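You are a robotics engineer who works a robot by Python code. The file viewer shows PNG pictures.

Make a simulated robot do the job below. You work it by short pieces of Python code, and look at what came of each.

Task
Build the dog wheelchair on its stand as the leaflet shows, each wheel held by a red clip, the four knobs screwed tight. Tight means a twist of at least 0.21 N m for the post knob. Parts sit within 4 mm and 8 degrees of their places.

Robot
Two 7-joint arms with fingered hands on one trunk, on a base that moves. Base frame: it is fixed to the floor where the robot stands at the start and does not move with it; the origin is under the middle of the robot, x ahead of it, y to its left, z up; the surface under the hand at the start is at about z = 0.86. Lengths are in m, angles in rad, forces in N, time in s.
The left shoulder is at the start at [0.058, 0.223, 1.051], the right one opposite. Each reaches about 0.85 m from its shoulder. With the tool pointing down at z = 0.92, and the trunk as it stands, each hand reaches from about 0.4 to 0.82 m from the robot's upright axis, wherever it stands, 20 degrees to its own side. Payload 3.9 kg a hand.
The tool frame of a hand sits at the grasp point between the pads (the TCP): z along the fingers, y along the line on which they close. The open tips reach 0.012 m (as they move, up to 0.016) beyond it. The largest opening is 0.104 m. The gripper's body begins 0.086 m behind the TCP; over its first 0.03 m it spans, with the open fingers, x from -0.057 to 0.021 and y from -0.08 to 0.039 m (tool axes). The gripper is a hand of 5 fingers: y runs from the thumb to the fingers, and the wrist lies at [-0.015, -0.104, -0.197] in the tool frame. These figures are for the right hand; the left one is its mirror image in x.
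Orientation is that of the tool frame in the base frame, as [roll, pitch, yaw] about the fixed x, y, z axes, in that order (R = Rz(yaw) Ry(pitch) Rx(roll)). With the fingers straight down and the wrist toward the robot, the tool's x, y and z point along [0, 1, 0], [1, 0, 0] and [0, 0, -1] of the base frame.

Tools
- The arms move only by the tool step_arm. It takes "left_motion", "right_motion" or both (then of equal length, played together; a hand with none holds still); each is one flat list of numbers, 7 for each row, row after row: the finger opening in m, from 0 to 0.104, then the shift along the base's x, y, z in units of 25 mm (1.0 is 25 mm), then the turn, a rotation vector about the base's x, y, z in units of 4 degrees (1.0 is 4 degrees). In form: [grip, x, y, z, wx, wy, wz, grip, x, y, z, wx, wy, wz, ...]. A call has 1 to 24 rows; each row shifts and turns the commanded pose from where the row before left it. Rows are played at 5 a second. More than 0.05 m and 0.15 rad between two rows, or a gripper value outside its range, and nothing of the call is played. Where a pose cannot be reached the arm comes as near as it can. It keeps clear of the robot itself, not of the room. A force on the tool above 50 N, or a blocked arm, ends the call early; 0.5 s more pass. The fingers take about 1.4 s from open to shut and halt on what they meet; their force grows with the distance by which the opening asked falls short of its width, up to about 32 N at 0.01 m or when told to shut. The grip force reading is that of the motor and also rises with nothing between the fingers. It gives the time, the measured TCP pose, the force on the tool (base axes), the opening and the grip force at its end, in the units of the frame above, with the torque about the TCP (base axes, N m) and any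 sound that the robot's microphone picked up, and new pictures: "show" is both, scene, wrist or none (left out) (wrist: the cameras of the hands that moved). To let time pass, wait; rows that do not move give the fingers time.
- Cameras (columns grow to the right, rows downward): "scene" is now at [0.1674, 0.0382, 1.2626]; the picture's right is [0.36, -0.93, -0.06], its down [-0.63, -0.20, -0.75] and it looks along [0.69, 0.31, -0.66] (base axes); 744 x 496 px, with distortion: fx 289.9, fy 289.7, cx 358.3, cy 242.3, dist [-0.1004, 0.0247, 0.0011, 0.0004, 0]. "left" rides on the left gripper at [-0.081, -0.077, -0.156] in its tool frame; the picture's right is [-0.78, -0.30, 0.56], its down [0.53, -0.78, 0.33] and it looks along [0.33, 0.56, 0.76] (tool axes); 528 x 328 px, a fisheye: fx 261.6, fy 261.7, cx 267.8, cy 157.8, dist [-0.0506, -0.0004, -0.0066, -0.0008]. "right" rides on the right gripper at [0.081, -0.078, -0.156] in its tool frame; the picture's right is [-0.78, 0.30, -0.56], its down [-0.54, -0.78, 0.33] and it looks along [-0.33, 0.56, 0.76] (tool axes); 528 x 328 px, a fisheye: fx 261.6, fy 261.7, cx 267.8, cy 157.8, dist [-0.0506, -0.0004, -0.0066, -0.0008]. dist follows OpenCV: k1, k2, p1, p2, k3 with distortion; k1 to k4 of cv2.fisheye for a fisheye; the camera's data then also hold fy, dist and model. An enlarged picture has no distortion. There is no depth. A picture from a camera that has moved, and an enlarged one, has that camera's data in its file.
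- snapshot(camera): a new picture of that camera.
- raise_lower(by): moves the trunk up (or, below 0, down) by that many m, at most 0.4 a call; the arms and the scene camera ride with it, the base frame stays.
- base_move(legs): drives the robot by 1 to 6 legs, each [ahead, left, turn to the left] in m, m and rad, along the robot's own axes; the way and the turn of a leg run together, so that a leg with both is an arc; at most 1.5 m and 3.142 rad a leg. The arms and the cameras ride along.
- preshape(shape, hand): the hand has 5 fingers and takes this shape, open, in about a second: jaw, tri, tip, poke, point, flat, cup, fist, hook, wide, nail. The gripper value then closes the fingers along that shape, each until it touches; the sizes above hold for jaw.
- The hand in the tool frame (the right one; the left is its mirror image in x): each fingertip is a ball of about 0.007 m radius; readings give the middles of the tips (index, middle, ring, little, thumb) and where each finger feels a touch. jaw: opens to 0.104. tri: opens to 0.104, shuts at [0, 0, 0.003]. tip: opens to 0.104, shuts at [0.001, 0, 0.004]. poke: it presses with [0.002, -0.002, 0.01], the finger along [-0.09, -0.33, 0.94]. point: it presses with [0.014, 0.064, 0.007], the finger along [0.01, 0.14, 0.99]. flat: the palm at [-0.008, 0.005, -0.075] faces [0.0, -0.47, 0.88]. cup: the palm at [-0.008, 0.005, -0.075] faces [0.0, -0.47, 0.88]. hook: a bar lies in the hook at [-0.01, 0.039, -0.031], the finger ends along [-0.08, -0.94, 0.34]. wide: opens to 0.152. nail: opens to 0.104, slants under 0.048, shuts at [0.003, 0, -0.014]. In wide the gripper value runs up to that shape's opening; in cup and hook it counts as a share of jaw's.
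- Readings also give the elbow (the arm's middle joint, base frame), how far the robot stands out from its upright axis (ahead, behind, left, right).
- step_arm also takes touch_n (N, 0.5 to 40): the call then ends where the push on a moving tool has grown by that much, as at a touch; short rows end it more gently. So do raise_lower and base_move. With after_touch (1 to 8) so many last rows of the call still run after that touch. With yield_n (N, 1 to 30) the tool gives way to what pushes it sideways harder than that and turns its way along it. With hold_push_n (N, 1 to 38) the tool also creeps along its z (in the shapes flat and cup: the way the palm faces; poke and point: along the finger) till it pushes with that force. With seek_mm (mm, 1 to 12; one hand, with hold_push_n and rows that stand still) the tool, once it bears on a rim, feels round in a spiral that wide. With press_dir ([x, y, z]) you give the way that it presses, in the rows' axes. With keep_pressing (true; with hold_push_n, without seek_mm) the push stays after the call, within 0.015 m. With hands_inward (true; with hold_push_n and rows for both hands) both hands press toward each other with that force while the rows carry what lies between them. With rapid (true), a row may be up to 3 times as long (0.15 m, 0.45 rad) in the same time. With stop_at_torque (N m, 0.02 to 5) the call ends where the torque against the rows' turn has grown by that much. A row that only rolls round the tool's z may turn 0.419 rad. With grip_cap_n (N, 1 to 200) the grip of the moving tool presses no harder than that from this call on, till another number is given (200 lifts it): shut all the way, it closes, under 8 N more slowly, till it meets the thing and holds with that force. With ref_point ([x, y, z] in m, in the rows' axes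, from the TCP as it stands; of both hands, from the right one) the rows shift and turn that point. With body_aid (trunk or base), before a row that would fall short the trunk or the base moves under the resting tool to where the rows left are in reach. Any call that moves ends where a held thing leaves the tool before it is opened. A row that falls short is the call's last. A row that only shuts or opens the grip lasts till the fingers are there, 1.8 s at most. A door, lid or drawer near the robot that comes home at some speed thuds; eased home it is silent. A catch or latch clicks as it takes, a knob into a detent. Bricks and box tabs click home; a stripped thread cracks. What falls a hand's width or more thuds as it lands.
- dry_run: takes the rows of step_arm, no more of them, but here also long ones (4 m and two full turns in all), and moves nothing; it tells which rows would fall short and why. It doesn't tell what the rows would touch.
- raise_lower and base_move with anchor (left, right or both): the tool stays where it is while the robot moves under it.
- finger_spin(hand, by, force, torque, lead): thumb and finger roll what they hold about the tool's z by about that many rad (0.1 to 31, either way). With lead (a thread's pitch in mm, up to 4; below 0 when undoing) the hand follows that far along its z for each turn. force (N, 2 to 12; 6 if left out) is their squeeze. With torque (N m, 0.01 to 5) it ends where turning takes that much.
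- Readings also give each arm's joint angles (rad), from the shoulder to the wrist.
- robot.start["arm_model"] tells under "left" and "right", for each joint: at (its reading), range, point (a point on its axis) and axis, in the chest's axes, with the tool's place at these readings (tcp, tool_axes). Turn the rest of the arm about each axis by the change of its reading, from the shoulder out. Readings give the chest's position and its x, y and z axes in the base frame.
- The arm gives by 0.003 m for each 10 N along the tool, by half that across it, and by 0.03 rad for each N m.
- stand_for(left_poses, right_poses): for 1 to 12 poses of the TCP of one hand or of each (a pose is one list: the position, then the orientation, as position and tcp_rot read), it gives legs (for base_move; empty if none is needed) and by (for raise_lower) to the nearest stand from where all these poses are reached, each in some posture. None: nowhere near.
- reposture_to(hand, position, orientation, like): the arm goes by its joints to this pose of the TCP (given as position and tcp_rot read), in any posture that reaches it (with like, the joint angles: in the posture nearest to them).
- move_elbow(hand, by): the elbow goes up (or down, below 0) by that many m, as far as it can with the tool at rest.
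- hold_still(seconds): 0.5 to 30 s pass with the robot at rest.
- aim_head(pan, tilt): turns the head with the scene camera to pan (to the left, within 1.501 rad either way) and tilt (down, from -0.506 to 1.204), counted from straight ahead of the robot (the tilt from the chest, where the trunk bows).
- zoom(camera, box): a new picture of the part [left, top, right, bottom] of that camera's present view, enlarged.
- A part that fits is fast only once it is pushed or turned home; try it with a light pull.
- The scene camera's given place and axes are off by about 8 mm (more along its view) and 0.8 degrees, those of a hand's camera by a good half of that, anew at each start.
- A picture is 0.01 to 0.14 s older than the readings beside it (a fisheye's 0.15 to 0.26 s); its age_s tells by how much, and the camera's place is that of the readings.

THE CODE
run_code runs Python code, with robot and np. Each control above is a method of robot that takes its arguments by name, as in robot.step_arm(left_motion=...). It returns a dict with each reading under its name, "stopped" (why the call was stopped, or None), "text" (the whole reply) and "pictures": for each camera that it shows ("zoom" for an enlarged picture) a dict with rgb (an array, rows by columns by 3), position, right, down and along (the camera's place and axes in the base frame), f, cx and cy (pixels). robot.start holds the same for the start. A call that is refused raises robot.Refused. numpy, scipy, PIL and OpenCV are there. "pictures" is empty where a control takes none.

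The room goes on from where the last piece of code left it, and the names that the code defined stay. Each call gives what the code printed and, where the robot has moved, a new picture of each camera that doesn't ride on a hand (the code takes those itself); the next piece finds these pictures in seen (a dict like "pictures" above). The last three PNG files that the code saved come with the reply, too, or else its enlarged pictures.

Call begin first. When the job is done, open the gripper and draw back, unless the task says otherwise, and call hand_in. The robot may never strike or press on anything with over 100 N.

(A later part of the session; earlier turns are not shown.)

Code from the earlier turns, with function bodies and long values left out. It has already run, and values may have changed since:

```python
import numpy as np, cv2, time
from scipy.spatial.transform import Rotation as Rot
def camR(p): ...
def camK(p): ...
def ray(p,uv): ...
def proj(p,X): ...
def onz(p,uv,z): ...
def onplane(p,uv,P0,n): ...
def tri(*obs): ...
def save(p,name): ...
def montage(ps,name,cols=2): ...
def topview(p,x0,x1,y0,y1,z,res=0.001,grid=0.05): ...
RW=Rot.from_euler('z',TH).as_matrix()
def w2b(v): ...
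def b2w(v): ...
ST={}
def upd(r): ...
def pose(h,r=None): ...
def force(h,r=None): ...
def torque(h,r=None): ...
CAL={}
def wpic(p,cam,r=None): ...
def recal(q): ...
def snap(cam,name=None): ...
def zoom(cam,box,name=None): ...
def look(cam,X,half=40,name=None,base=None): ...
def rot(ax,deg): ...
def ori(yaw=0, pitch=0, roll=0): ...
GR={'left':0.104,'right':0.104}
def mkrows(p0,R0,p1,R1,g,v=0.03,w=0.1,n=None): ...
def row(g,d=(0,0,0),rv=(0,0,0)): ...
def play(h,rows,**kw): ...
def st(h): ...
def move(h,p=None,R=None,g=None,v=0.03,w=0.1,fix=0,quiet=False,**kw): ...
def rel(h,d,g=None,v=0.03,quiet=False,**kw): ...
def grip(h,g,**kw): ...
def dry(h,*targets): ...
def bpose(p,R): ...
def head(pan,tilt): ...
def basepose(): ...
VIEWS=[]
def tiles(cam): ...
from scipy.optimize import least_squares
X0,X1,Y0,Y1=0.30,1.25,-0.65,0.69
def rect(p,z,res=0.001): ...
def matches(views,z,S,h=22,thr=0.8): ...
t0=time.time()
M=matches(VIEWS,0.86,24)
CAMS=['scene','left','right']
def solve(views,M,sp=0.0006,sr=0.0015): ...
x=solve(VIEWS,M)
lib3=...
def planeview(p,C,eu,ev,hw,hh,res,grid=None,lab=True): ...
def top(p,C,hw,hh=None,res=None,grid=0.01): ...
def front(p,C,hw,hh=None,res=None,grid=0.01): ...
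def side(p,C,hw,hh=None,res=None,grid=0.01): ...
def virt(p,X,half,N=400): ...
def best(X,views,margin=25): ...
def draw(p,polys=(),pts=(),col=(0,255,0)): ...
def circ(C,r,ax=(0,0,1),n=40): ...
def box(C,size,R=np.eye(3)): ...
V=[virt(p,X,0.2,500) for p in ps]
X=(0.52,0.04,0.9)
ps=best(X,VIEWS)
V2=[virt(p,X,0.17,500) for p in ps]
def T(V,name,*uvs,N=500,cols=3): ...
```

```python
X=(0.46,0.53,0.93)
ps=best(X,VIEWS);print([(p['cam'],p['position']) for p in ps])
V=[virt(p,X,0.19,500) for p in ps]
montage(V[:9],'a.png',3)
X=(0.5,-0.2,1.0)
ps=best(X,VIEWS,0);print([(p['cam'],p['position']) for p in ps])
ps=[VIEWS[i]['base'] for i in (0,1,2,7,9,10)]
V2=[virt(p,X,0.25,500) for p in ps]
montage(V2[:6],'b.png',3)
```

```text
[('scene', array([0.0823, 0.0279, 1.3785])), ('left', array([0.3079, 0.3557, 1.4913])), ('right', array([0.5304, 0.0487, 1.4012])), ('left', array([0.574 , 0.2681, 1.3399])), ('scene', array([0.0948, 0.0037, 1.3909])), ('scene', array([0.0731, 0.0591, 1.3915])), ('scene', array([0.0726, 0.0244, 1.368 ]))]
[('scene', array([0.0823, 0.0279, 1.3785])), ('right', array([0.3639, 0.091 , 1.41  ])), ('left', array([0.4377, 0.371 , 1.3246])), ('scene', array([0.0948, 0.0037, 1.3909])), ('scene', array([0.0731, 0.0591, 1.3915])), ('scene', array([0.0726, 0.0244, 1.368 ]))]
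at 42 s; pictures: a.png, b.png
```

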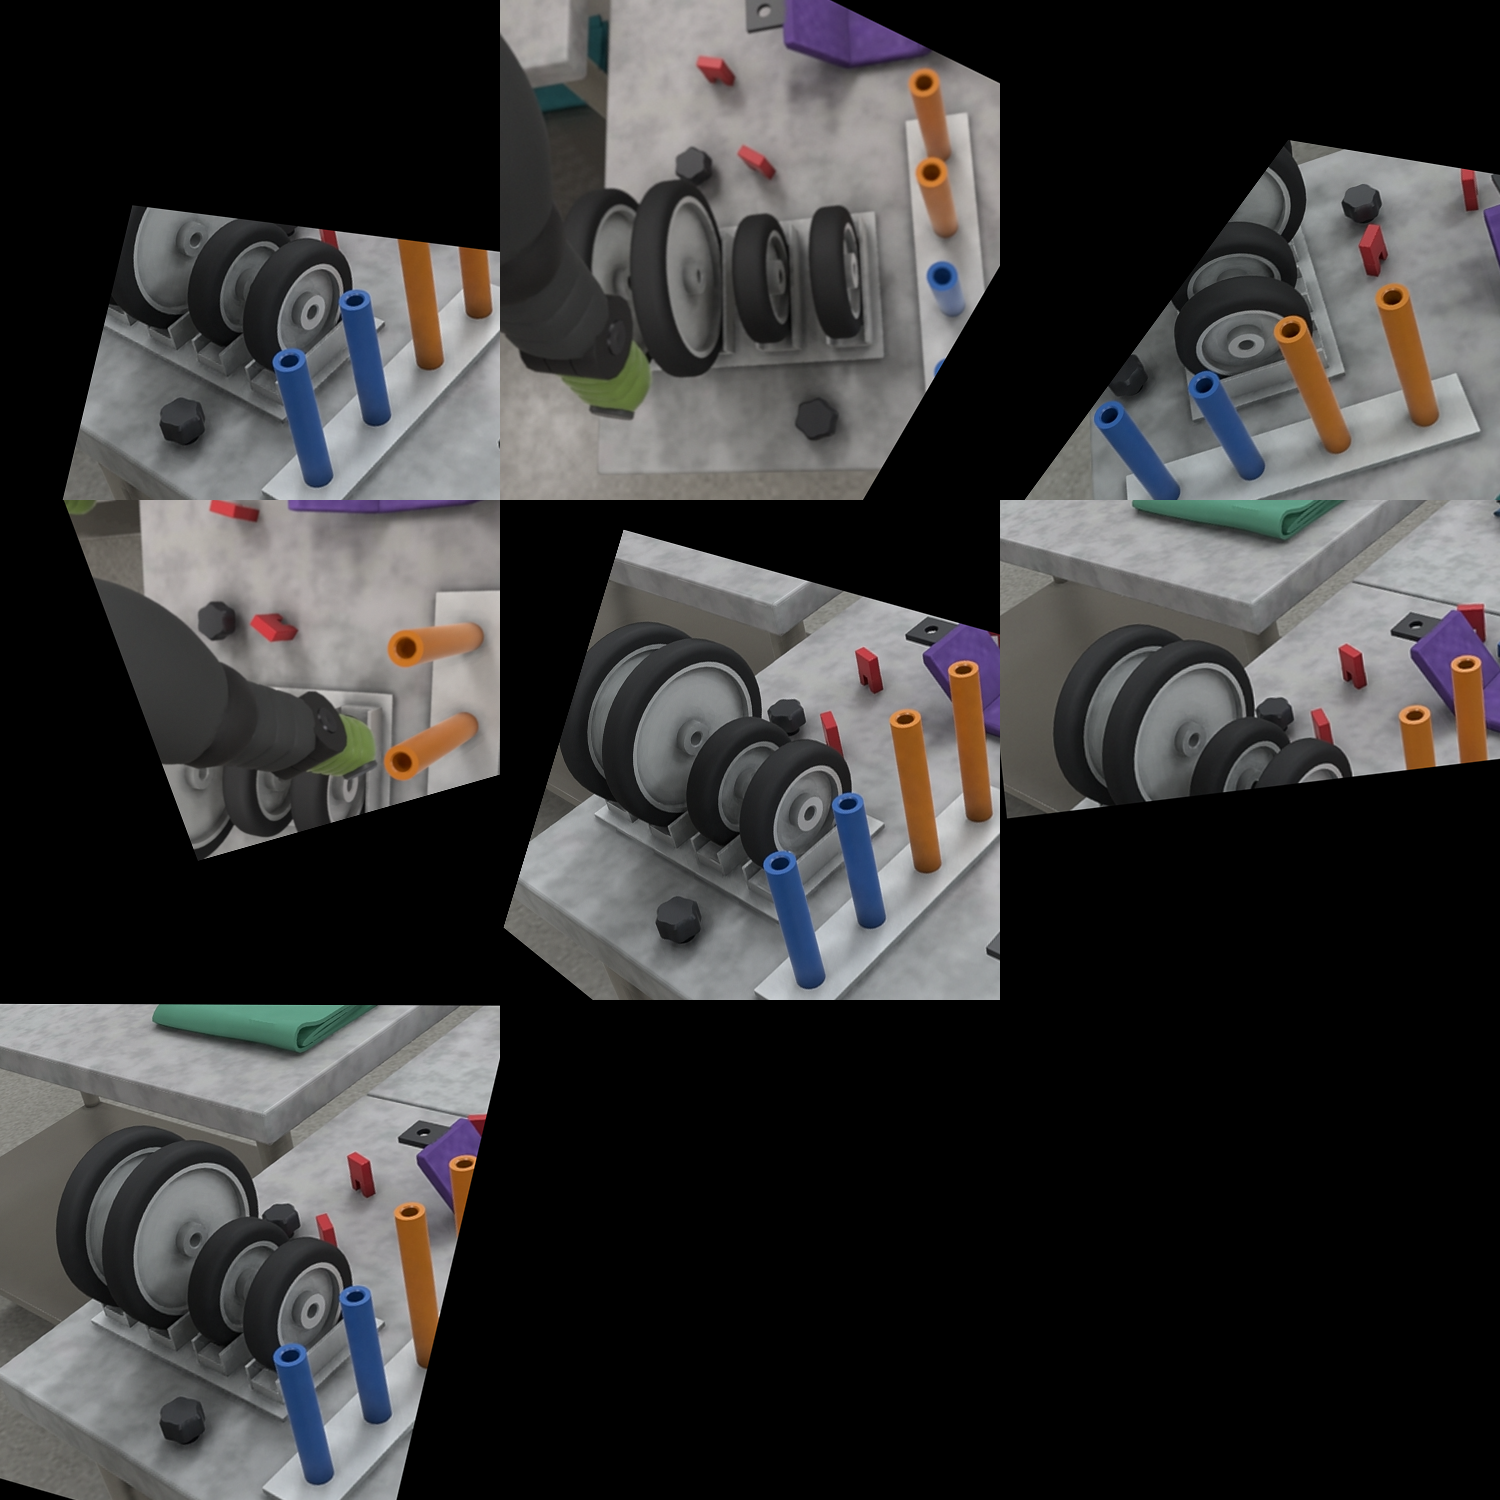

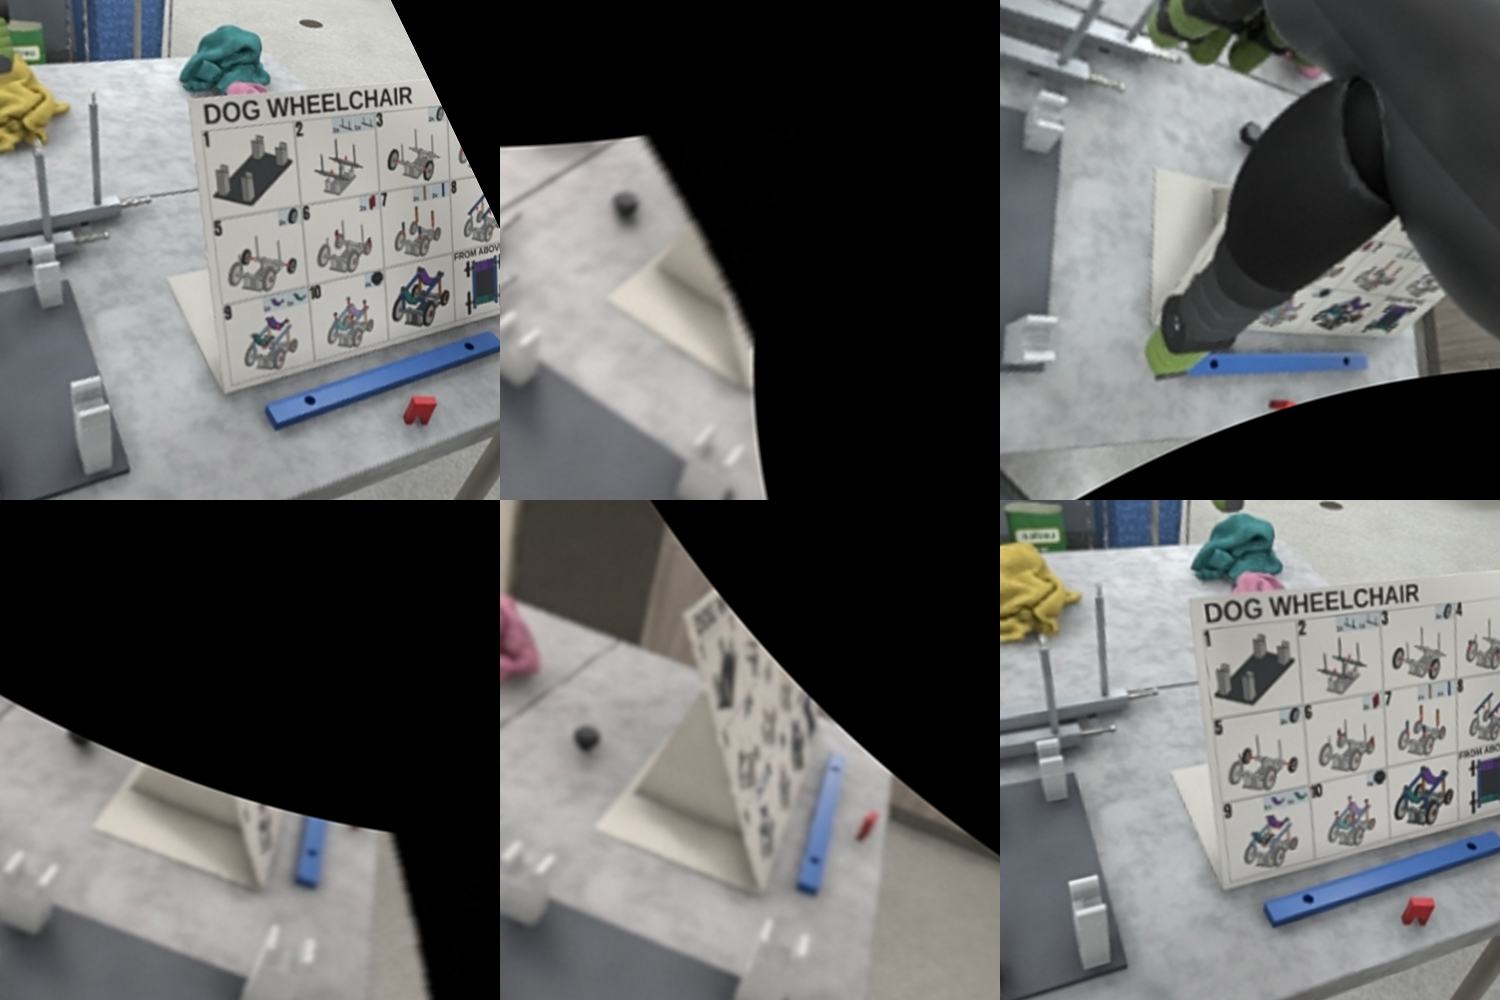

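```python
T(V,'blue1 top',(289,360),(1109,415),(780,863),(290,1355))
T(V,'blue2 top',(355,300),(942,275),(1204,385),(848,803),(355,1296))
T(V,'or1 top',(931,172),(1291,329),(400,762),(905,719),(410,1212))
T(V,'or2 top',(924,82),(1393,297),(405,648),(963,669),(1466,664))
T(V,'small1 hub R',(312,312),(1246,344),(810,813),(313,1310),(856,270))
T(V,'big1 hub R',(196,240),(696,739),(1194,740),(700,275))
T(V,'knob a',(182,412),(816,419),(679,911))
T(V,'knob b',(692,162),(1362,197),(212,619),(786,711))
T(V,'clip a top',(751,154),(1373,234),(266,625),(828,718))
T(V,'clip b top',(710,63),(1469,173),(865,654),(1349,651))
T(V2,'leaf top-left',(190,99),(682,619),(1190,599))
T(V2,'leaf bot-left',(226,392),(760,892),(1226,889),(259,890))
T(V2,'leaf base far-left',(167,277),(608,298),(1155,169),(94,828),(595,828))
T(V2,'knob d',(625,204),(586,738),(1250,132))
print(onz(V[1],[(881,357),(874,213),(655,365)],0.866))
print(onz(V[1],[(810,275),(843,275),(733,278),(767,278)],0.93))
print(onz(V[1],[(829,207),(837,339),(760,214),(768,343)],0.922))
print(onz(V[1],[(670,181),(687,376)],0.947))
```

```text
blue1 top [0.3584 0.3849 0.9714] err [0.1 0.3 0.4 0.2]
blue2 top [0.4217 0.3865 0.971 ] err [0.3 0.5 0.5 0.4 0.4]
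or1 top [0.4844 0.3882 0.9956] err [0.1 0.4 0.8 0.5 0.7]
or2 top [0.5472 0.3892 0.9961] err [0.2 0.3 0.3 0.3 0.4]
small1 hub R [0.4417 0.4524 0.9168] err [0.7 0.9 0.3 0.1 0.6]
big1 hub R [0.4401 0.5671 0.9398] err [0.4 0.4 0.9 1. ]
knob a [0.3367 0.4909 0.8849] err [0.2 1.2 1. ]
knob b [0.5553 0.598  0.8823] err [0.9 0.6 0.4 1. ]
clip a top [0.552  0.5394 0.8962] err [0.5 1.1 2.1 1.5]
clip b top [0.6413 0.578  0.8946] err [0.3 2.3 1.2 1.4]
leaf top-left [ 0.5892 -0.1595  1.1218] err [1.4 2.1 0.7]
leaf bot-left [ 0.439  -0.1644  0.864 ] err [0.7 1.7 0.4 1.3]
leaf base far-left [ 0.6253 -0.1561  0.8665] err [1.  1.5 2.6 1.4 0.3]
knob d [ 0.7049 -0.2827  0.8837] err [1.1 0.4 0.8]
[[0.3714 0.1156 0.866 ]
 [0.4692 0.1032 0.866 ]
 [0.3706 0.2506 0.866 ]]
[[0.4163 0.1686 0.93  ]
 [0.4152 0.1513 0.93  ]
 [0.4172 0.2105 0.93  ]
 [0.416  0.1918 0.93  ]]
[[0.4608 0.149  0.922 ]
 [0.3774 0.1578 0.922 ]
 [0.4597 0.1875 0.922 ]
 [0.3764 0.1948 0.922 ]]
[[0.4795 0.242  0.947 ]
 [0.3553 0.2475 0.947 ]]
at 42 s; pictures: none, as the robot has not moved
```

```python
print(onz(V[1],[(381,357),(374,213),(155,365)],0.866))
print(onz(V[1],[(310,275),(343,275),(233,278),(267,278)],0.95))
print(onz(V[1],[(329,207),(337,339),(260,214),(268,343)],0.917))
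print(onz(V[1],[(170,181),(187,376)],0.94))
def shape(h,s):
    r=upd(robot.preshape(shape=s,hand=h)); GR[h]=ST[h+'_finger_gap']; return r
print(dry('right',((0.45,-0.12,1.22),ori(60))))
move('right',(0.45,-0.12,1.22),ori(60))
S=head(-0.35,0.1)
def handview(h,cam,plane='yz'):
    p,R=pose(h); C=p+R@np.array([0,-0.03,-0.08])
    z=look(cam,C,half=115 if cam=='scene' else 90)
    q=dict(z);q['position']=R.T@(z['position']-p)
    for k in('right','down','along'):q[k]=R.T@z[k]
    if plane=='yz': return planeview(q,(0,-0.03,-0.08),(0,1,0),(0,0,-1),0.125,0.125,0.0005,0.02)
    return planeview(q,(0,0,-0.08),(1,0,0),(0,0,-1),0.125,0.125,0.0005,0.02)
ims=[]
for s in('jaw','tri','tip'):
    shape('right',s)
    for g in (0.045,0.02):
        grip('right',g);print(s,g,ST['right_fingertips']);ims.append(handview('right','scene'))
montage(ims[::2]+ims[1::2],'a.png',3)
```

```text
[[0.3831 0.4431 0.866 ]
 [0.5004 0.4439 0.866 ]
 [0.3831 0.6342 0.866 ]]
[[0.4328 0.4792 0.95  ]
 [0.4312 0.4555 0.95  ]
 [0.4344 0.5368 0.95  ]
 [0.4327 0.5109 0.95  ]]
[[0.4926 0.4708 0.917 ]
 [0.3912 0.4674 0.917 ]
 [0.492  0.5258 0.917 ]
 [0.3904 0.5199 0.917 ]]
[[0.5186 0.593  0.94  ]
 [0.3653 0.5754 0.94  ]]
right hand would fall short: row 1 (row 1: joint 7 at its end (1 is at the shoulder); short by 0.007 m and 0.087 rad; another posture of the arm reaches the last pose; with body_aid the robot looks for a place from which the rows are in reach)
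right fingertips at the last pose, as now bent (base frame): [[0.474, 0.063, 1.219], [0.491, 0.059, 1.218], [0.507, 0.055, 1.222], [0.521, 0.049, 1.241], [0.451, -0.052, 1.219]]
  > right hand out of reach, approached as far as the arm can: row 11 (row 11: joint 7 at its end (1 is at the shoulder); short by 0.007 m and 0.087 rad)
right p [ 0.4478 -0.1173  1.2272] yaw,pitch,roll 55.4 0.2 -0.2 F [ 0.5  0.2 -0.2] T [ 0.02 -0.01 -0.05] gap 0.1036 gf 0.0
right p [ 0.4484 -0.1166  1.2278] yaw,pitch,roll 55.4 0.1 -0.2 F [-0.  -0.5 -0.1] T [-0.04  0.03 -0.01] gap 0.0463 gf 0.1
jaw 0.045 [[0.0051, 0.0302, 0.0044], [-0.0111, 0.0296, 0.0043], [-0.0269, 0.0308, 0.0003], [-0.0435, 0.0327, -0.0116], [0.0003, -0.0309, 0.003]]
right p [ 0.4484 -0.1167  1.2279] yaw,pitch,roll 55.4 0.1 -0.2 F [-0.4 -0.5 -0.3] T [0. 0. 0.] gap 0.0177 gf 0.0
jaw 0.02 [[0.0059, 0.0156, 0.0037], [-0.0117, 0.0159, 0.0039], [-0.027, 0.0174, 0.0002], [-0.0438, 0.0196, -0.0117], [-0.0003, -0.0146, 0.0022]]
right p [ 0.4484 -0.1167  1.2279] yaw,pitch,roll 55.4 0.1 -0.2 F [ 0.4 -0.2  1. ] T [ 0.06 -0.02 -0.03] gap 0.044 gf 0.1
tri 0.045 [[0.0086, 0.0299, 0.0037], [-0.0088, 0.0288, 0.0044], [-0.0245, -0.0074, -0.0552], [-0.0359, -0.0089, -0.0621], [0.0005, -0.0301, 0.0033]]
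right p [ 0.4484 -0.1167  1.2279] yaw,pitch,roll 55.4 0.1 -0.2 F [-0.4  0.2 -0.6] T [-0.01  0.02  0.  ] gap 0.0192 gf 0.0
tri 0.02 [[0.0079, 0.017, 0.0038], [-0.0092, 0.0168, 0.004], [-0.0257, -0.0073, -0.0559], [-0.0359, -0.0089, -0.0621], [0.0004, -0.0175, 0.0029]]
right p [ 0.4484 -0.1167  1.2279] yaw,pitch,roll 55.4 0.1 -0.2 F [0.1 0.4 0.6] T [-0.04  0.05  0.  ] gap 0.0446 gf 0.2
tip 0.045 [[0.0002, 0.0306, 0.0037], [-0.0087, -0.0038, -0.0477], [-0.0245, -0.0072, -0.0548], [-0.0378, -0.0082, -0.0615], [0.0001, -0.0314, 0.0037]]
right p [ 0.4484 -0.1167  1.2279] yaw,pitch,roll 55.4 0.1 -0.2 F [0.2 0.3 0.1] T [-0.01  0.   -0.02] gap 0.0211 gf 0.0
tip 0.02 [[-0.0001, 0.0174, 0.0033], [-0.0087, -0.0033, -0.0472], [-0.0245, -0.0072, -0.0548], [-0.0357, -0.0081, -0.0619], [0.0004, -0.0173, 0.0024]]
at 60 s; pictures: scene, a.png
```

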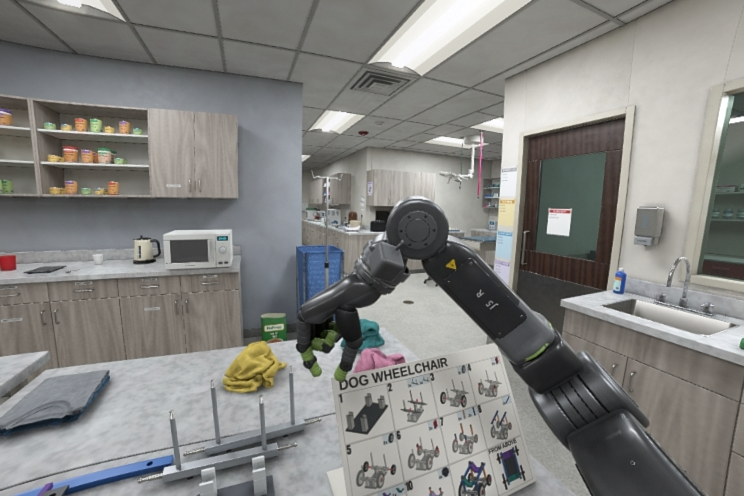

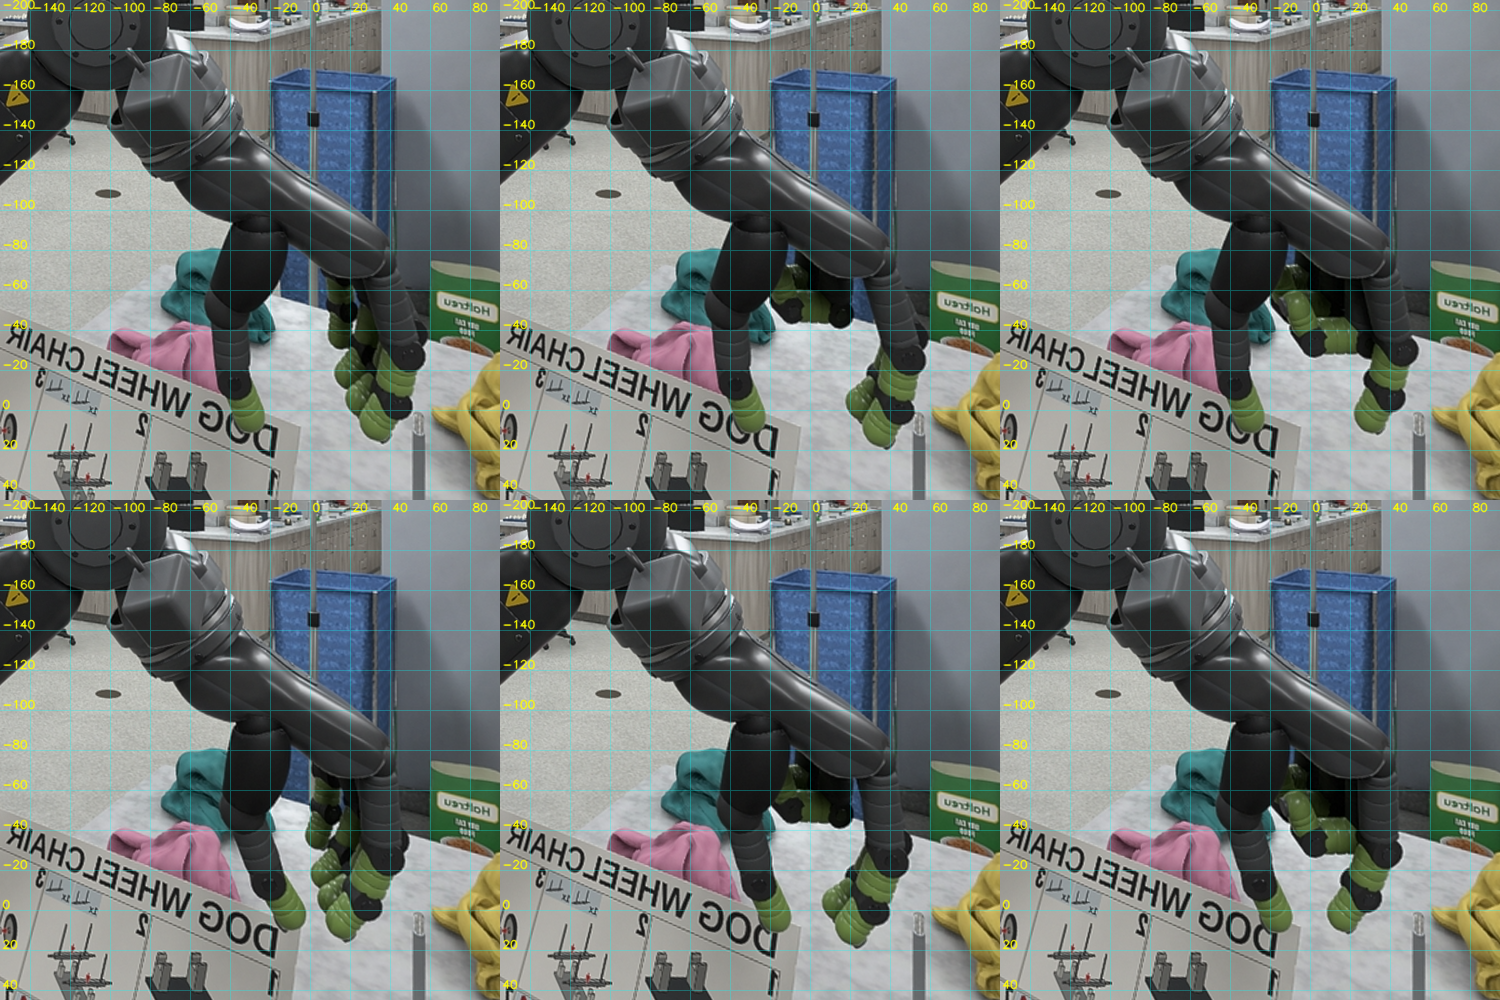

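```python
lib4=r'''
AM=robot.start['arm_model']
def rv2m(a,t):
    K=np.array([[0,-a[2],a[1]],[a[2],0,-a[0]],[-a[1],a[0],0]]);return np.eye(3)+np.sin(t)*K+(1-np.cos(t))*K@K
AMN={h:dict(at=np.array(AM[h]['at']),rg=np.array(AM[h]['range']),pt=np.array(AM[h]['point']),ax=np.array(AM[h]['axis'])/np.linalg.norm(AM[h]['axis'],axis=1)[:,None],tcp=np.array(AM[h]['tcp']),R=Rot.from_matrix(np.array(AM[h]['tool_axes']).T).as_matrix()) for h in AM}
def chest(r=None):
    r=r or ST; return b2w(r['chest position']),RW.T@np.array(r['chest axes']).T
def fk(h,q,ch=None):
    m=AMN[h];t,R=ch or chest();t=np.array(t);P=[];A=[]
    for i in range(7):
        P.append(R@m['pt'][i]+t);A.append(R@m['ax'][i])
        Ri=rv2m(m['ax'][i],q[i]-m['at'][i]);t=t+R@(m['pt'][i]-Ri@m['pt'][i]);R=R@Ri
    return R@m['tcp']+t,R@m['R'],np.array(P),np.array(A)
def ik(h,p,R,q0,ch=None,it=80,marg=0.03):
    m=AMN[h];q=np.array(q0,float);lo=m['rg'][:,0]+marg;hi=m['rg'][:,1]-marg
    for k in range(it):
        pp,RR,P,A=fk(h,q,ch);e=np.r_[p-pp,0.25*Rot.from_matrix(R@RR.T).as_rotvec()]
        if np.linalg.norm(e)<3e-4: return q,True
        J=np.r_[np.cross(A,pp-P).T,0.25*A.T]
        for _ in range(2):
            dq=J.T@np.linalg.solve(J@J.T+1e-4*np.eye(6),e)
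            bad=((q<=lo)&(dq<0))|((q>=hi)&(dq>0))
            if not bad.any(): break
            J[:,bad]=0
        s=np.abs(dq).max()
        if s>0.4:dq*=0.4/s
        q=np.clip(q+dq,lo,hi)
    return q,False
def jq(h): return np.array(ST[h+'_joint angles'])
'''
open('lib4.py','w').write(lib4);exec(lib4)
for h in('left','right'):
    p,R,P,A=fk(h,jq(h));print(p,pose(h)[0],Rot.from_matrix(R@pose(h)[1].T).magnitude(),P[3],b2w(ST[h+'_elbow']),jq(h))
move('right',(0.47,-0.12,1.27),ori(-12))
S=head(-0.25,0.1)
ims=[]
for s in('tip','tri'):
    shape('right',s);grip('right',0.025);ims.append(handview('right','scene','xz'))
montage(ims,'a.png',2)
snap('right','b.png');
```

```text
[0.418  0.4488 1.3023] [0.4203 0.4507 1.301 ] 0.004685671667934337 [0.0808 0.5163 1.312 ] [0.082  0.5177 1.3136] [-0.326  1.976  1.04   1.464  1.775 -1.588  0.244]
[ 0.4463 -0.1195  1.2279] [ 0.4484 -0.1167  1.2279] 0.004779047398250744 [ 0.2918 -0.4037  1.2134] [ 0.2893 -0.4033  1.2163] [ 1.681  0.625 -0.838  1.676 -1.497  1.689 -3.009]
right p [ 0.4698 -0.1213  1.2709] yaw,pitch,roll -12.0 0.1 -0.1 F [-0.5  0.2 -0.4] T [-0.01 -0.01 -0.01] gap 0.0223 gf 0.1
right p [ 0.4682 -0.1202  1.2705] yaw,pitch,roll -11.9 0.1 -0.1 F [ 0.1  0.2 -0.2] T [ 0.03 -0.01 -0.01] gap 0.0231 gf 0.1
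right p [ 0.4682 -0.1202  1.2705] yaw,pitch,roll -11.9 0.1 -0.1 F [-0.1  0.7 -0.3] T [ 0.02 -0.01  0.02] gap 0.0228 gf 0.2
at 70 s; pictures: scene, a.png, b.png
```

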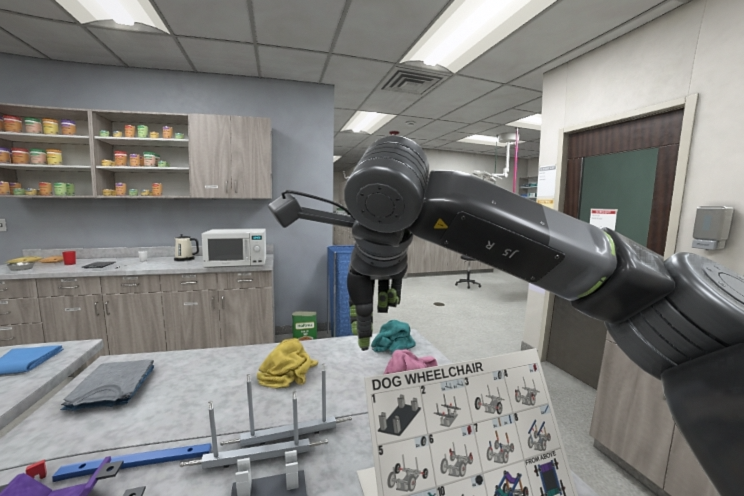

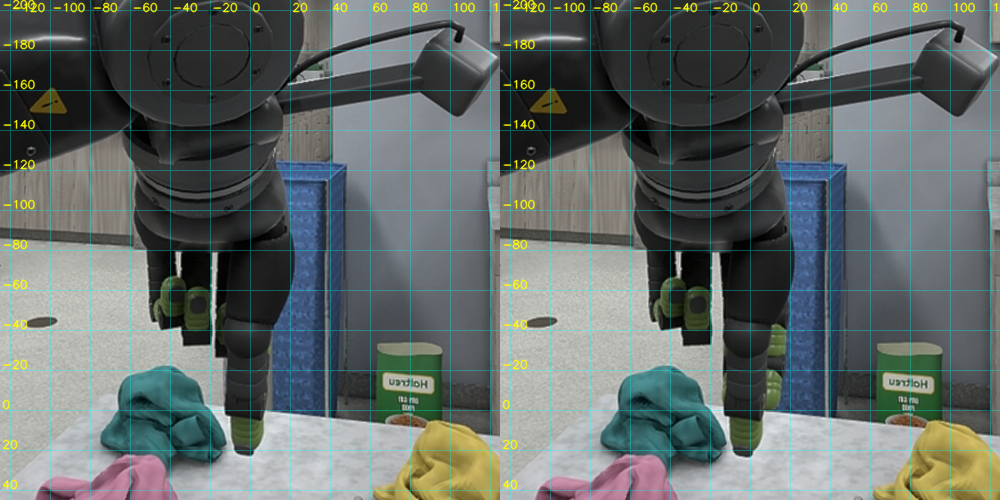

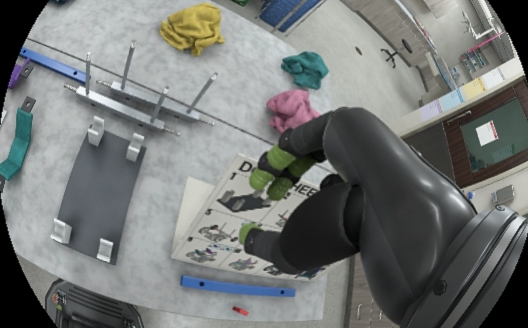

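```python
lib5=r'''
def chain(a,b,ra,rb=None,step=0.8):
    a=np.array(a,float);b=np.array(b,float);rb=rb or ra;n=int(max(2,np.ceil(np.linalg.norm(b-a)/(step*min(ra,rb)))+1))
    t=np.linspace(0,1,n)[:,None];return np.c_[a+(b-a)*t,ra+(rb-ra)*t]
from functools import lru_cache
@lru_cache(None)
def handS(h,shp,g):
    S=[];Nm=[]
    def add(n,c): S.append(c);Nm.extend([n]*len(c))
    t=g/2+0.007
    ip=(0.001,-(0.017+0.44*g),-0.014);mc=(0.003,-0.03-0.2*g,-0.05)
    add('tipT',chain((0,-t,0.003),(0,-t-0.002,-0.002),0.0075));add('thumb',chain(ip,mc,0.0095,0.011));add('thumb',chain(mc,(0.004,-0.028,-0.082),0.014,0.017))
    xs={'jaw':[0.006,-0.011,-0.027,-0.043],'wide':[0.006,-0.011,-0.027,-0.043],'tri':[0.0085,-0.009],'tip':[0.0],'nail':[0.0]}[shp]
    mx=[0.011,-0.009,-0.028,-0.046]
    for i in range(4):
        M=(mx[i],0.024,-0.075-(0.008 if i==3 else 0))
        if i<len(xs):
            dz=[0,0,-0.004,-0.015][i];x=xs[i]
            tip=(x,t,0.004+dz);dip=(x+(mx[i]-x)*0.12,t+0.009-0.05*g,-0.004+dz);pip=(x+(mx[i]-x)*0.45,0.031+0.3*g,-0.028+dz*0.7)
            add('tipF',chain(tip,dip,0.007,0.008));add('finger',chain(dip,pip,0.008,0.009));add('finger',chain(pip,M,0.009,0.011))
        else:
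            dz=[0,0,-0.007,-0.014][i];x=[0,-0.009,-0.026,-0.04][i]
            add('curl',chain((x,-0.004,-0.048+dz),(x,0.003,-0.034+dz),0.008));add('curl',chain((x,0.003,-0.034+dz),(x,0.028,-0.033+dz),0.008,0.009));add('curl',chain((x,0.028,-0.033+dz),M,0.009,0.011))
    for x in (0.006,-0.018,-0.04): add('palm',chain((x,0.02,-0.085),(x*0.8-0.003,-0.045,-0.115),0.017,0.023))
    add('flange',chain((-0.015,-0.062,-0.135),(-0.015,-0.085,-0.17),0.037,0.036))
    add('wrist',np.array([[-0.015,-0.104,-0.197,0.05]]))
    add('cam',np.array([[0.086,-0.084,-0.166,0.023]]));add('bracket',chain((0.02,-0.07,-0.15),(0.08,-0.08,-0.163),0.009))
    S=np.vstack(S)
    if h=='left': S[:,0]*=-1
    return S,np.array(Nm)
def handW(h,p,R,shp,g):
    S,N=handS(h,shp,round(g,3));return np.c_[S[:,:3]@R.T+p,S[:,3]],N
def armW(h,q,ch=None):
    p,R,P,A=fk(h,q,ch)
    a=chain(P[1],P[3],0.06,0.055);b=chain(P[3],P[4],0.052,0.045);c=chain(P[4],P[5],0.04,0.04)
    return np.vstack([a,b,c]),np.array(['upper']*len(a)+['elbow']*len(b)+['fore']*len(c))
OB={}
def obox(n,C,size,R=np.eye(3)): OB[n]=('box',np.array(C,float),np.array(size,float)/2,R)
def ocyl(n,C,r,L,ax=(0,0,1)): OB[n]=('cyl',np.array(C,float),(r,L/2),np.array(ax,float)/np.linalg.norm(ax))
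def sdf(o,X):
    if o[0]=='box':
        d=np.abs((X-o[1])@o[3])-o[2]
    else:
        v=X-o[1];a=v@o[3];d=np.c_[np.linalg.norm(v-a[:,None]*o[3],axis=1)-o[2][0],np.abs(a)-o[2][1]]
    return np.linalg.norm(np.maximum(d,0),axis=1)+np.minimum(d.max(1),0)
def clear(S,N,skip=(),skiptip=(),k=3):
    out=[]
    for n,o in OB.items():
        if any(n.startswith(s) for s in skip): continue
        d=sdf(o,S[:,:3])-S[:,3]
        if any(n.startswith(s) for s in skiptip): d=np.where((N=='tipT')|(N=='tipF'),1,d)
        i=np.argmin(d);out.append((round(float(d[i])*1000),n,str(N[i])))
    return sorted(out)[:k]
def hclear(h,p,R,shp,g,**kw): return clear(*handW(h,np.array(p),R,shp,g),**kw)
def nowclear(h,**kw):
    S,N=handW(h,*pose(h),ST[h+'_shape'] if ST[h+'_shape'] in('jaw','tri','tip','wide','nail') else 'tip',ST[h+'_finger_gap']);S2,N2=armW(h,jq(h))
    return clear(S,N,**kw),clear(S2,N2,**kw)
def obpolys():
    L=[]
    for n,o in OB.items():
        if n.startswith('table'): continue
        if o[0]=='box': L+=box(o[1],o[2]*2,o[3])
        else: L+=[circ(o[1]+s*o[2][1]*o[3],o[2][0],o[3]) for s in(-1,1)]+[np.array([o[1]-o[2][1]*o[3],o[1]+o[2][1]*o[3]])]
    return L
def drawS(p,S,im=None):
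    im=p['rgb'].copy() if im is None else im
    for s in S:
        if (s[:3]-p['position'])@p['along']<0.05: continue
        u=proj(p,circ(s[:3],s[3],s[:3]-p['position'],16))
        if np.abs(u).max()<5e3: cv2.polylines(im,[np.round(u*16).astype(np.int32)],True,(255,255,0),1,cv2.LINE_AA,4)
    return im
'''
open('lib5.py','w').write(lib5);exec(lib5)
ZT=0.861
SY=1.25;RS=rot('z',SY);SC=np.array([0.5155,0.0292,0.0])
def sw(x,y,z): return SC+RS@np.array([x,y,z])
obox('table',(0.8,0.03,ZT-0.02),(1.0,1.3,0.04))
obox('plate',sw(0,0,0.864),(0.27,0.15,0.008),RS)
for sx,zt,nm in((-0.11,0.956,'N'),(0.11,0.9305,'F')):
    for sy,s in((0.048,'L'),(-0.048,'R')): obox('pillar'+nm+s,sw(sx,sy,(zt+0.868)/2),(0.034,0.024,zt-0.868),RS)
RL=rot('z',-1.5)@rot('y',30)
obox('leaf',np.array([0.514,-0.162,0.993])+RL@np.array([0.002,-0.21,0]),(0.005,0.42,0.3),RL)
obox('leafbase',(0.53,-0.37,0.863),(0.19,0.42,0.005),rot('z',-1.5))
obox('leafgusset',(0.55,-0.235,0.93),(0.12,0.01,0.14),rot('y',-15))
def axle(n,C,yaw,ztop):
    R=rot('z',yaw);C=np.array(C,float)
    obox(n+'bar',C,(0.02,0.24,0.02),R)
    for s,k in((1,'L'),(-1,'R')):
        ocyl(n+'post'+k,C+R@np.array([0,s*0.09,(ztop+0.01)/2]),0.0055,ztop-0.01)
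        ocyl(n+'stub'+k,C+R@np.array([0,s*0.143,0]),0.005,0.046,R[:,1])
axle('A1',(0.7075,0.060,0.877),1.4,0.148);axle('A2',(0.7657,-0.0155,0.877),5.2,0.173)
for n,c,zt in(('tubeB1',(0.3584,0.3849),0.971),('tubeB2',(0.4217,0.3865),0.971),('tubeO1',(0.4844,0.3882),0.996),('tubeO2',(0.5472,0.3892),0.996)): ocyl(n,(*c,(zt+0.866)/2),0.01,zt-0.866)
for n,y,z,r in(('whS1',0.4665,0.917,0.05),('whS2',0.5215,0.917,0.05),('whB1',0.580,0.94,0.075),('whB2',0.636,0.94,0.075)): ocyl(n,(0.441,y,z),r,0.022,(0,1,0))
S=snap('scene');Z=zoom('scene',[240,110,740,440])
im=drawS(Z,np.vstack([handW('right',*pose('right'),'tri',0.023)[0],armW('right',jq('right'))[0]]));save(im,'a.png')
save(draw(VIEWS[0]['base'],obpolys()),'b.png')
montage([draw(v,obpolys()) for v in (V[4],V[1],V2[0],V2[4])],'c.png')
```

```text
at 70 s; pictures: a.png, b.png, c.png
```

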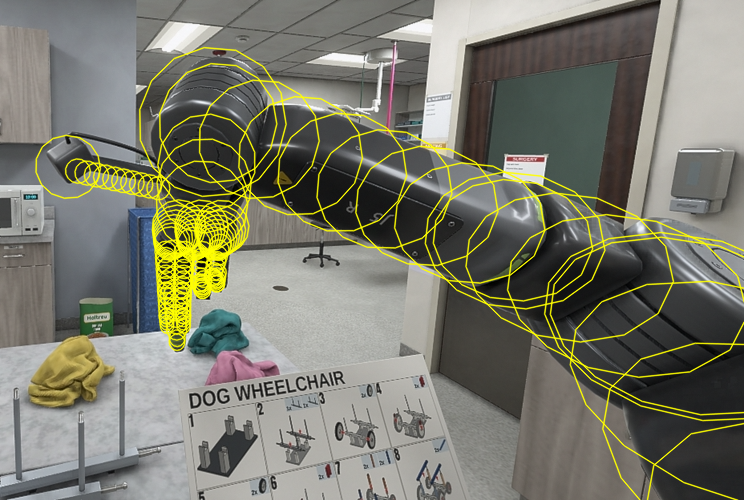

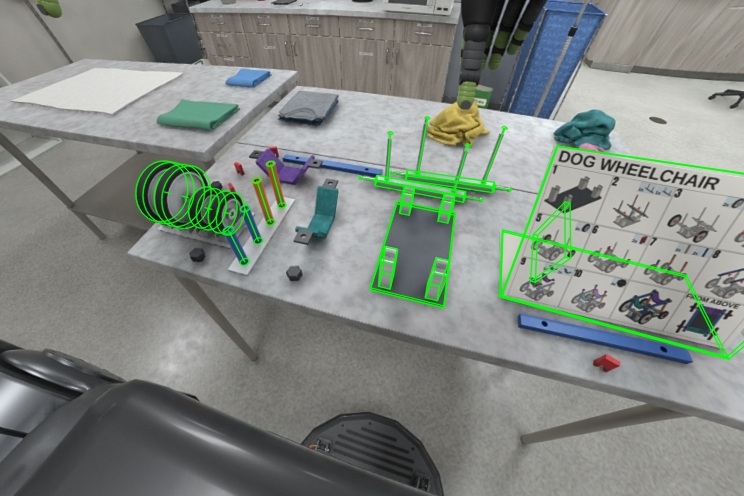

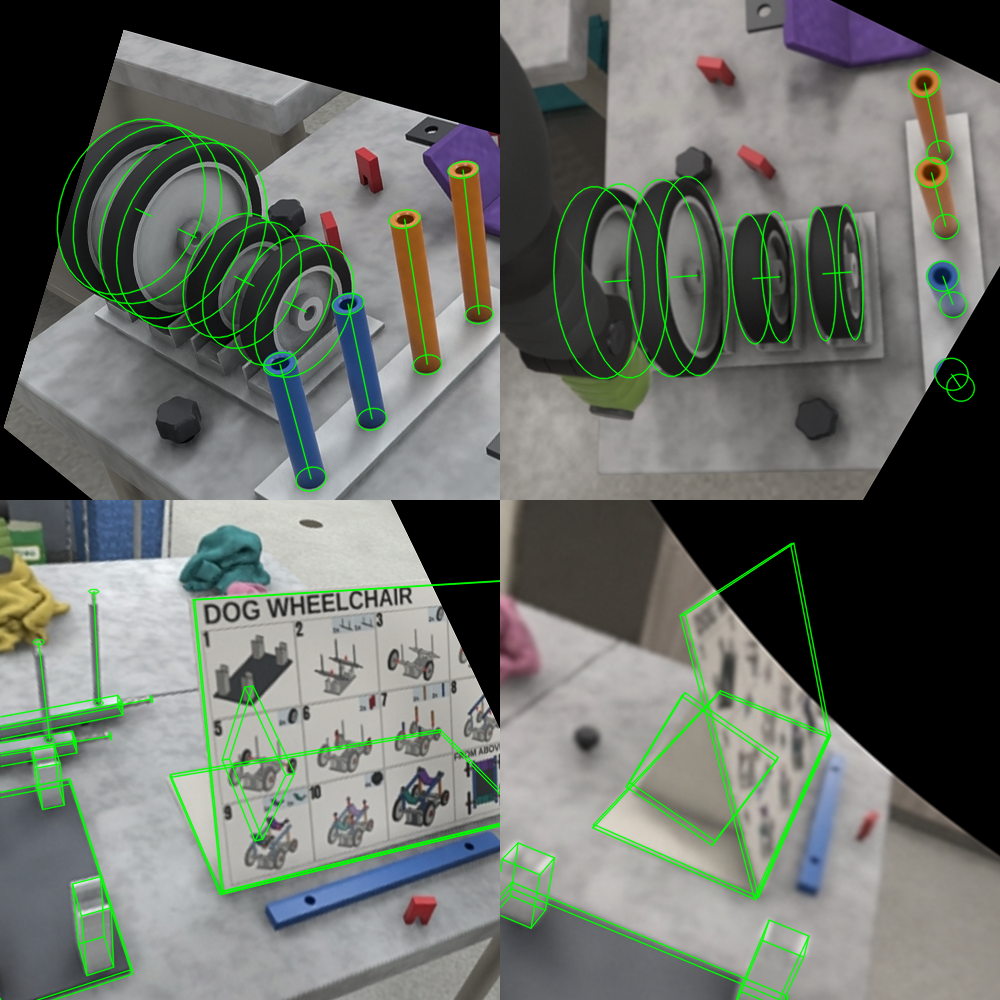

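```python
RL=rot('z',1.25)@rot('y',30)
obox('leaf',np.array([0.514,-0.162,0.993])+RL@np.array([0.002,-0.21,0]),(0.005,0.42,0.3),RL)
obox('leafbase',(0.537,-0.37,0.863),(0.19,0.42,0.005),rot('z',1.25))
obox('leafgusset',np.array([0.583,-0.235,0.953])+rot('y',-23)@np.array([-0.02,0,0]),(0.04,0.01,0.19),rot('y',-23))
lib6=r'''
def interp(p0,R0,p1,R1,ds=0.01,da=0.06):
    rv=Rot.from_matrix(R1@R0.T).as_rotvec();n=int(max(1,np.ceil(np.linalg.norm(np.array(p1)-p0)/ds),np.ceil(np.linalg.norm(rv)/da)))
    return [(p0+(np.array(p1)-p0)*t,Rot.from_rotvec(rv*t).as_matrix()@R0) for t in np.linspace(0,1,n+1)[1:]]
HELD={'left':None,'right':None}   # spheres in tool frame
def check(h,targets,shp=None,g=None,q=None,ch=None,start=None,verbose=True,**kw):
    shp=shp or ST[h+'_shape'];shp=shp if shp in('jaw','tri','tip','wide','nail') else 'tip'
    g=ST[h+'_finger_gap'] if g is None else g;q=jq(h) if q is None else q;p0,R0=start or pose(h);worst=999
    for p1,R1 in targets:
        a=[];b=[];c=[];okall=True
        for p,R in interp(np.array(p0),R0,p1,R1):
            q,ok=ik(h,p,R,q,ch);okall&=ok
            a+=clear(*handW(h,p,R,shp,g),k=1,**kw);b+=clear(*armW(h,q,ch),k=1)
            if HELD[h] is not None: c+=clear(np.c_[HELD[h][:,:3]@R.T+p,HELD[h][:,3]],np.array(['held']*len(HELD[h])),k=1,skip=kw.get('skip',()))
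        if verbose: print(' to',np.round(p1,3),'ik',okall,'hand',min(a),'arm',min(b),('held',min(c)) if c else '','q',q.round(2))
        worst=min(worst,min(a)[0],min(b)[0],min(c)[0] if c else 999)
        p0,R0=p1,R1
    return worst
def go(h,p,R=None,minclear=8,chk={},**kw):
    R=pose(h)[1] if R is None else R
    w=check(h,[(np.array(p,float),R)],verbose=False,**chk)
    t=dry(h,(p,R))
    if w<minclear or not t.startswith('every'):
        check(h,[(np.array(p,float),R)],**chk);print(t.split('\n')[0]);raise RuntimeError('not moved')
    return move(h,p,R,**kw)
'''
open('lib6.py','w').write(lib6);exec(lib6)
move('right',(0.42,-0.15,1.27),ori(0))
go('left',(0.36,0.45,1.2),ori(-100,10))
L=snap('left','a.png')
im=planeview(L,(0.1,0.0,0.75),(-1,0,0),(0,0,1),0.6,0.75,0.002,0.1);save(im,'b.png')
```

```text
right p [ 0.4214 -0.1489  1.2704] yaw,pitch,roll -0.2 0.1 0.1 F [ 0.5 -0.5 -0.7] T [-0.02 -0.   -0.01] gap 0.0228 gf 0.2
left p [0.3597 0.4511 1.1997] yaw,pitch,roll -100.1 10.0 0.2 F [ 0.6 -0.3  0.4] T [-0.02 -0.01  0.01] gap 0.1037 gf 0.1
at 75 s; pictures: scene, a.png, b.png
```

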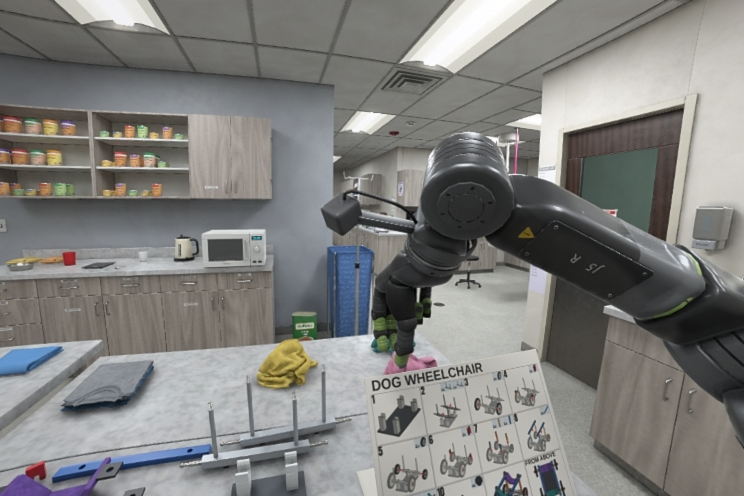

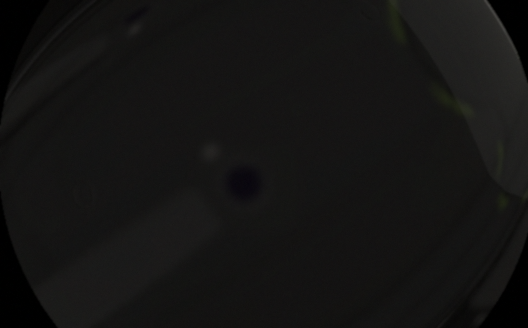

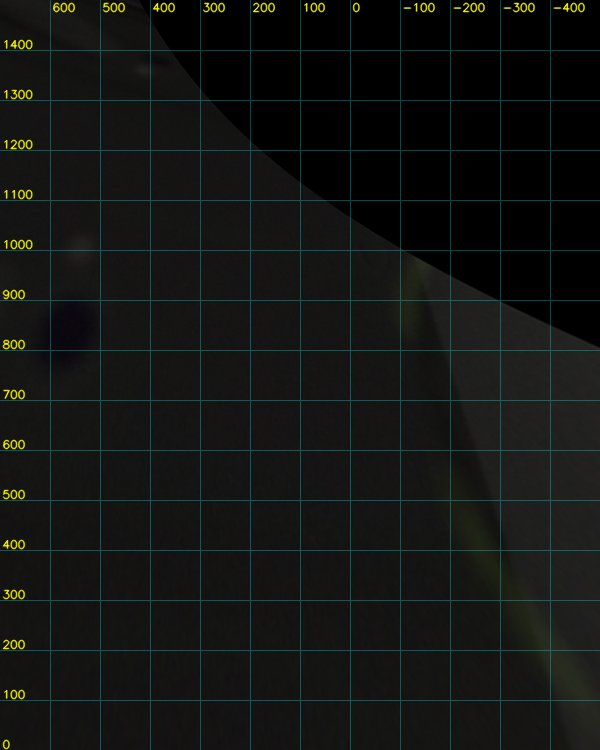

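```python
def camself(h,q=None,ch=None):
    q=jq(h) if q is None else q;p,R,P,A=fk(h,q,ch);c=p+R@np.array([0.086*(1 if h=='right' else -1),-0.084,-0.166]);S,N=armW(h,q,ch)
    return round(1000*(np.linalg.norm(S[:,:3]-c,axis=1)-S[:,3]-0.02).min())
print(jq('left'),camself('left'),camself('right'),ST['left_force'])
move('left',(0.42,0.45,1.2),ori(-55,10))
print(jq('left'),camself('left'))
L=snap('left','a.png')
im=planeview(L,(0.1,0.0,0.75),(-1,0,0),(0,0,1),0.6,0.75,0.002,0.1);save(im,'b.png')
```

```text
[-0.632  1.965  0.897  1.105  2.641 -2.014 -1.564] -46 48 [0.6, -0.1, 0.4]
left p [0.4189 0.4493 1.2004] yaw,pitch,roll -55.0 10.0 -0.5 F [-0.3  0.5  0.4] T [-0.01 -0.01  0.04] gap 0.1037 gf 0.1
[-0.433  1.826  0.826  1.332  2.4   -1.47  -0.904] 16
at 77 s; pictures: scene, a.png, b.png
```

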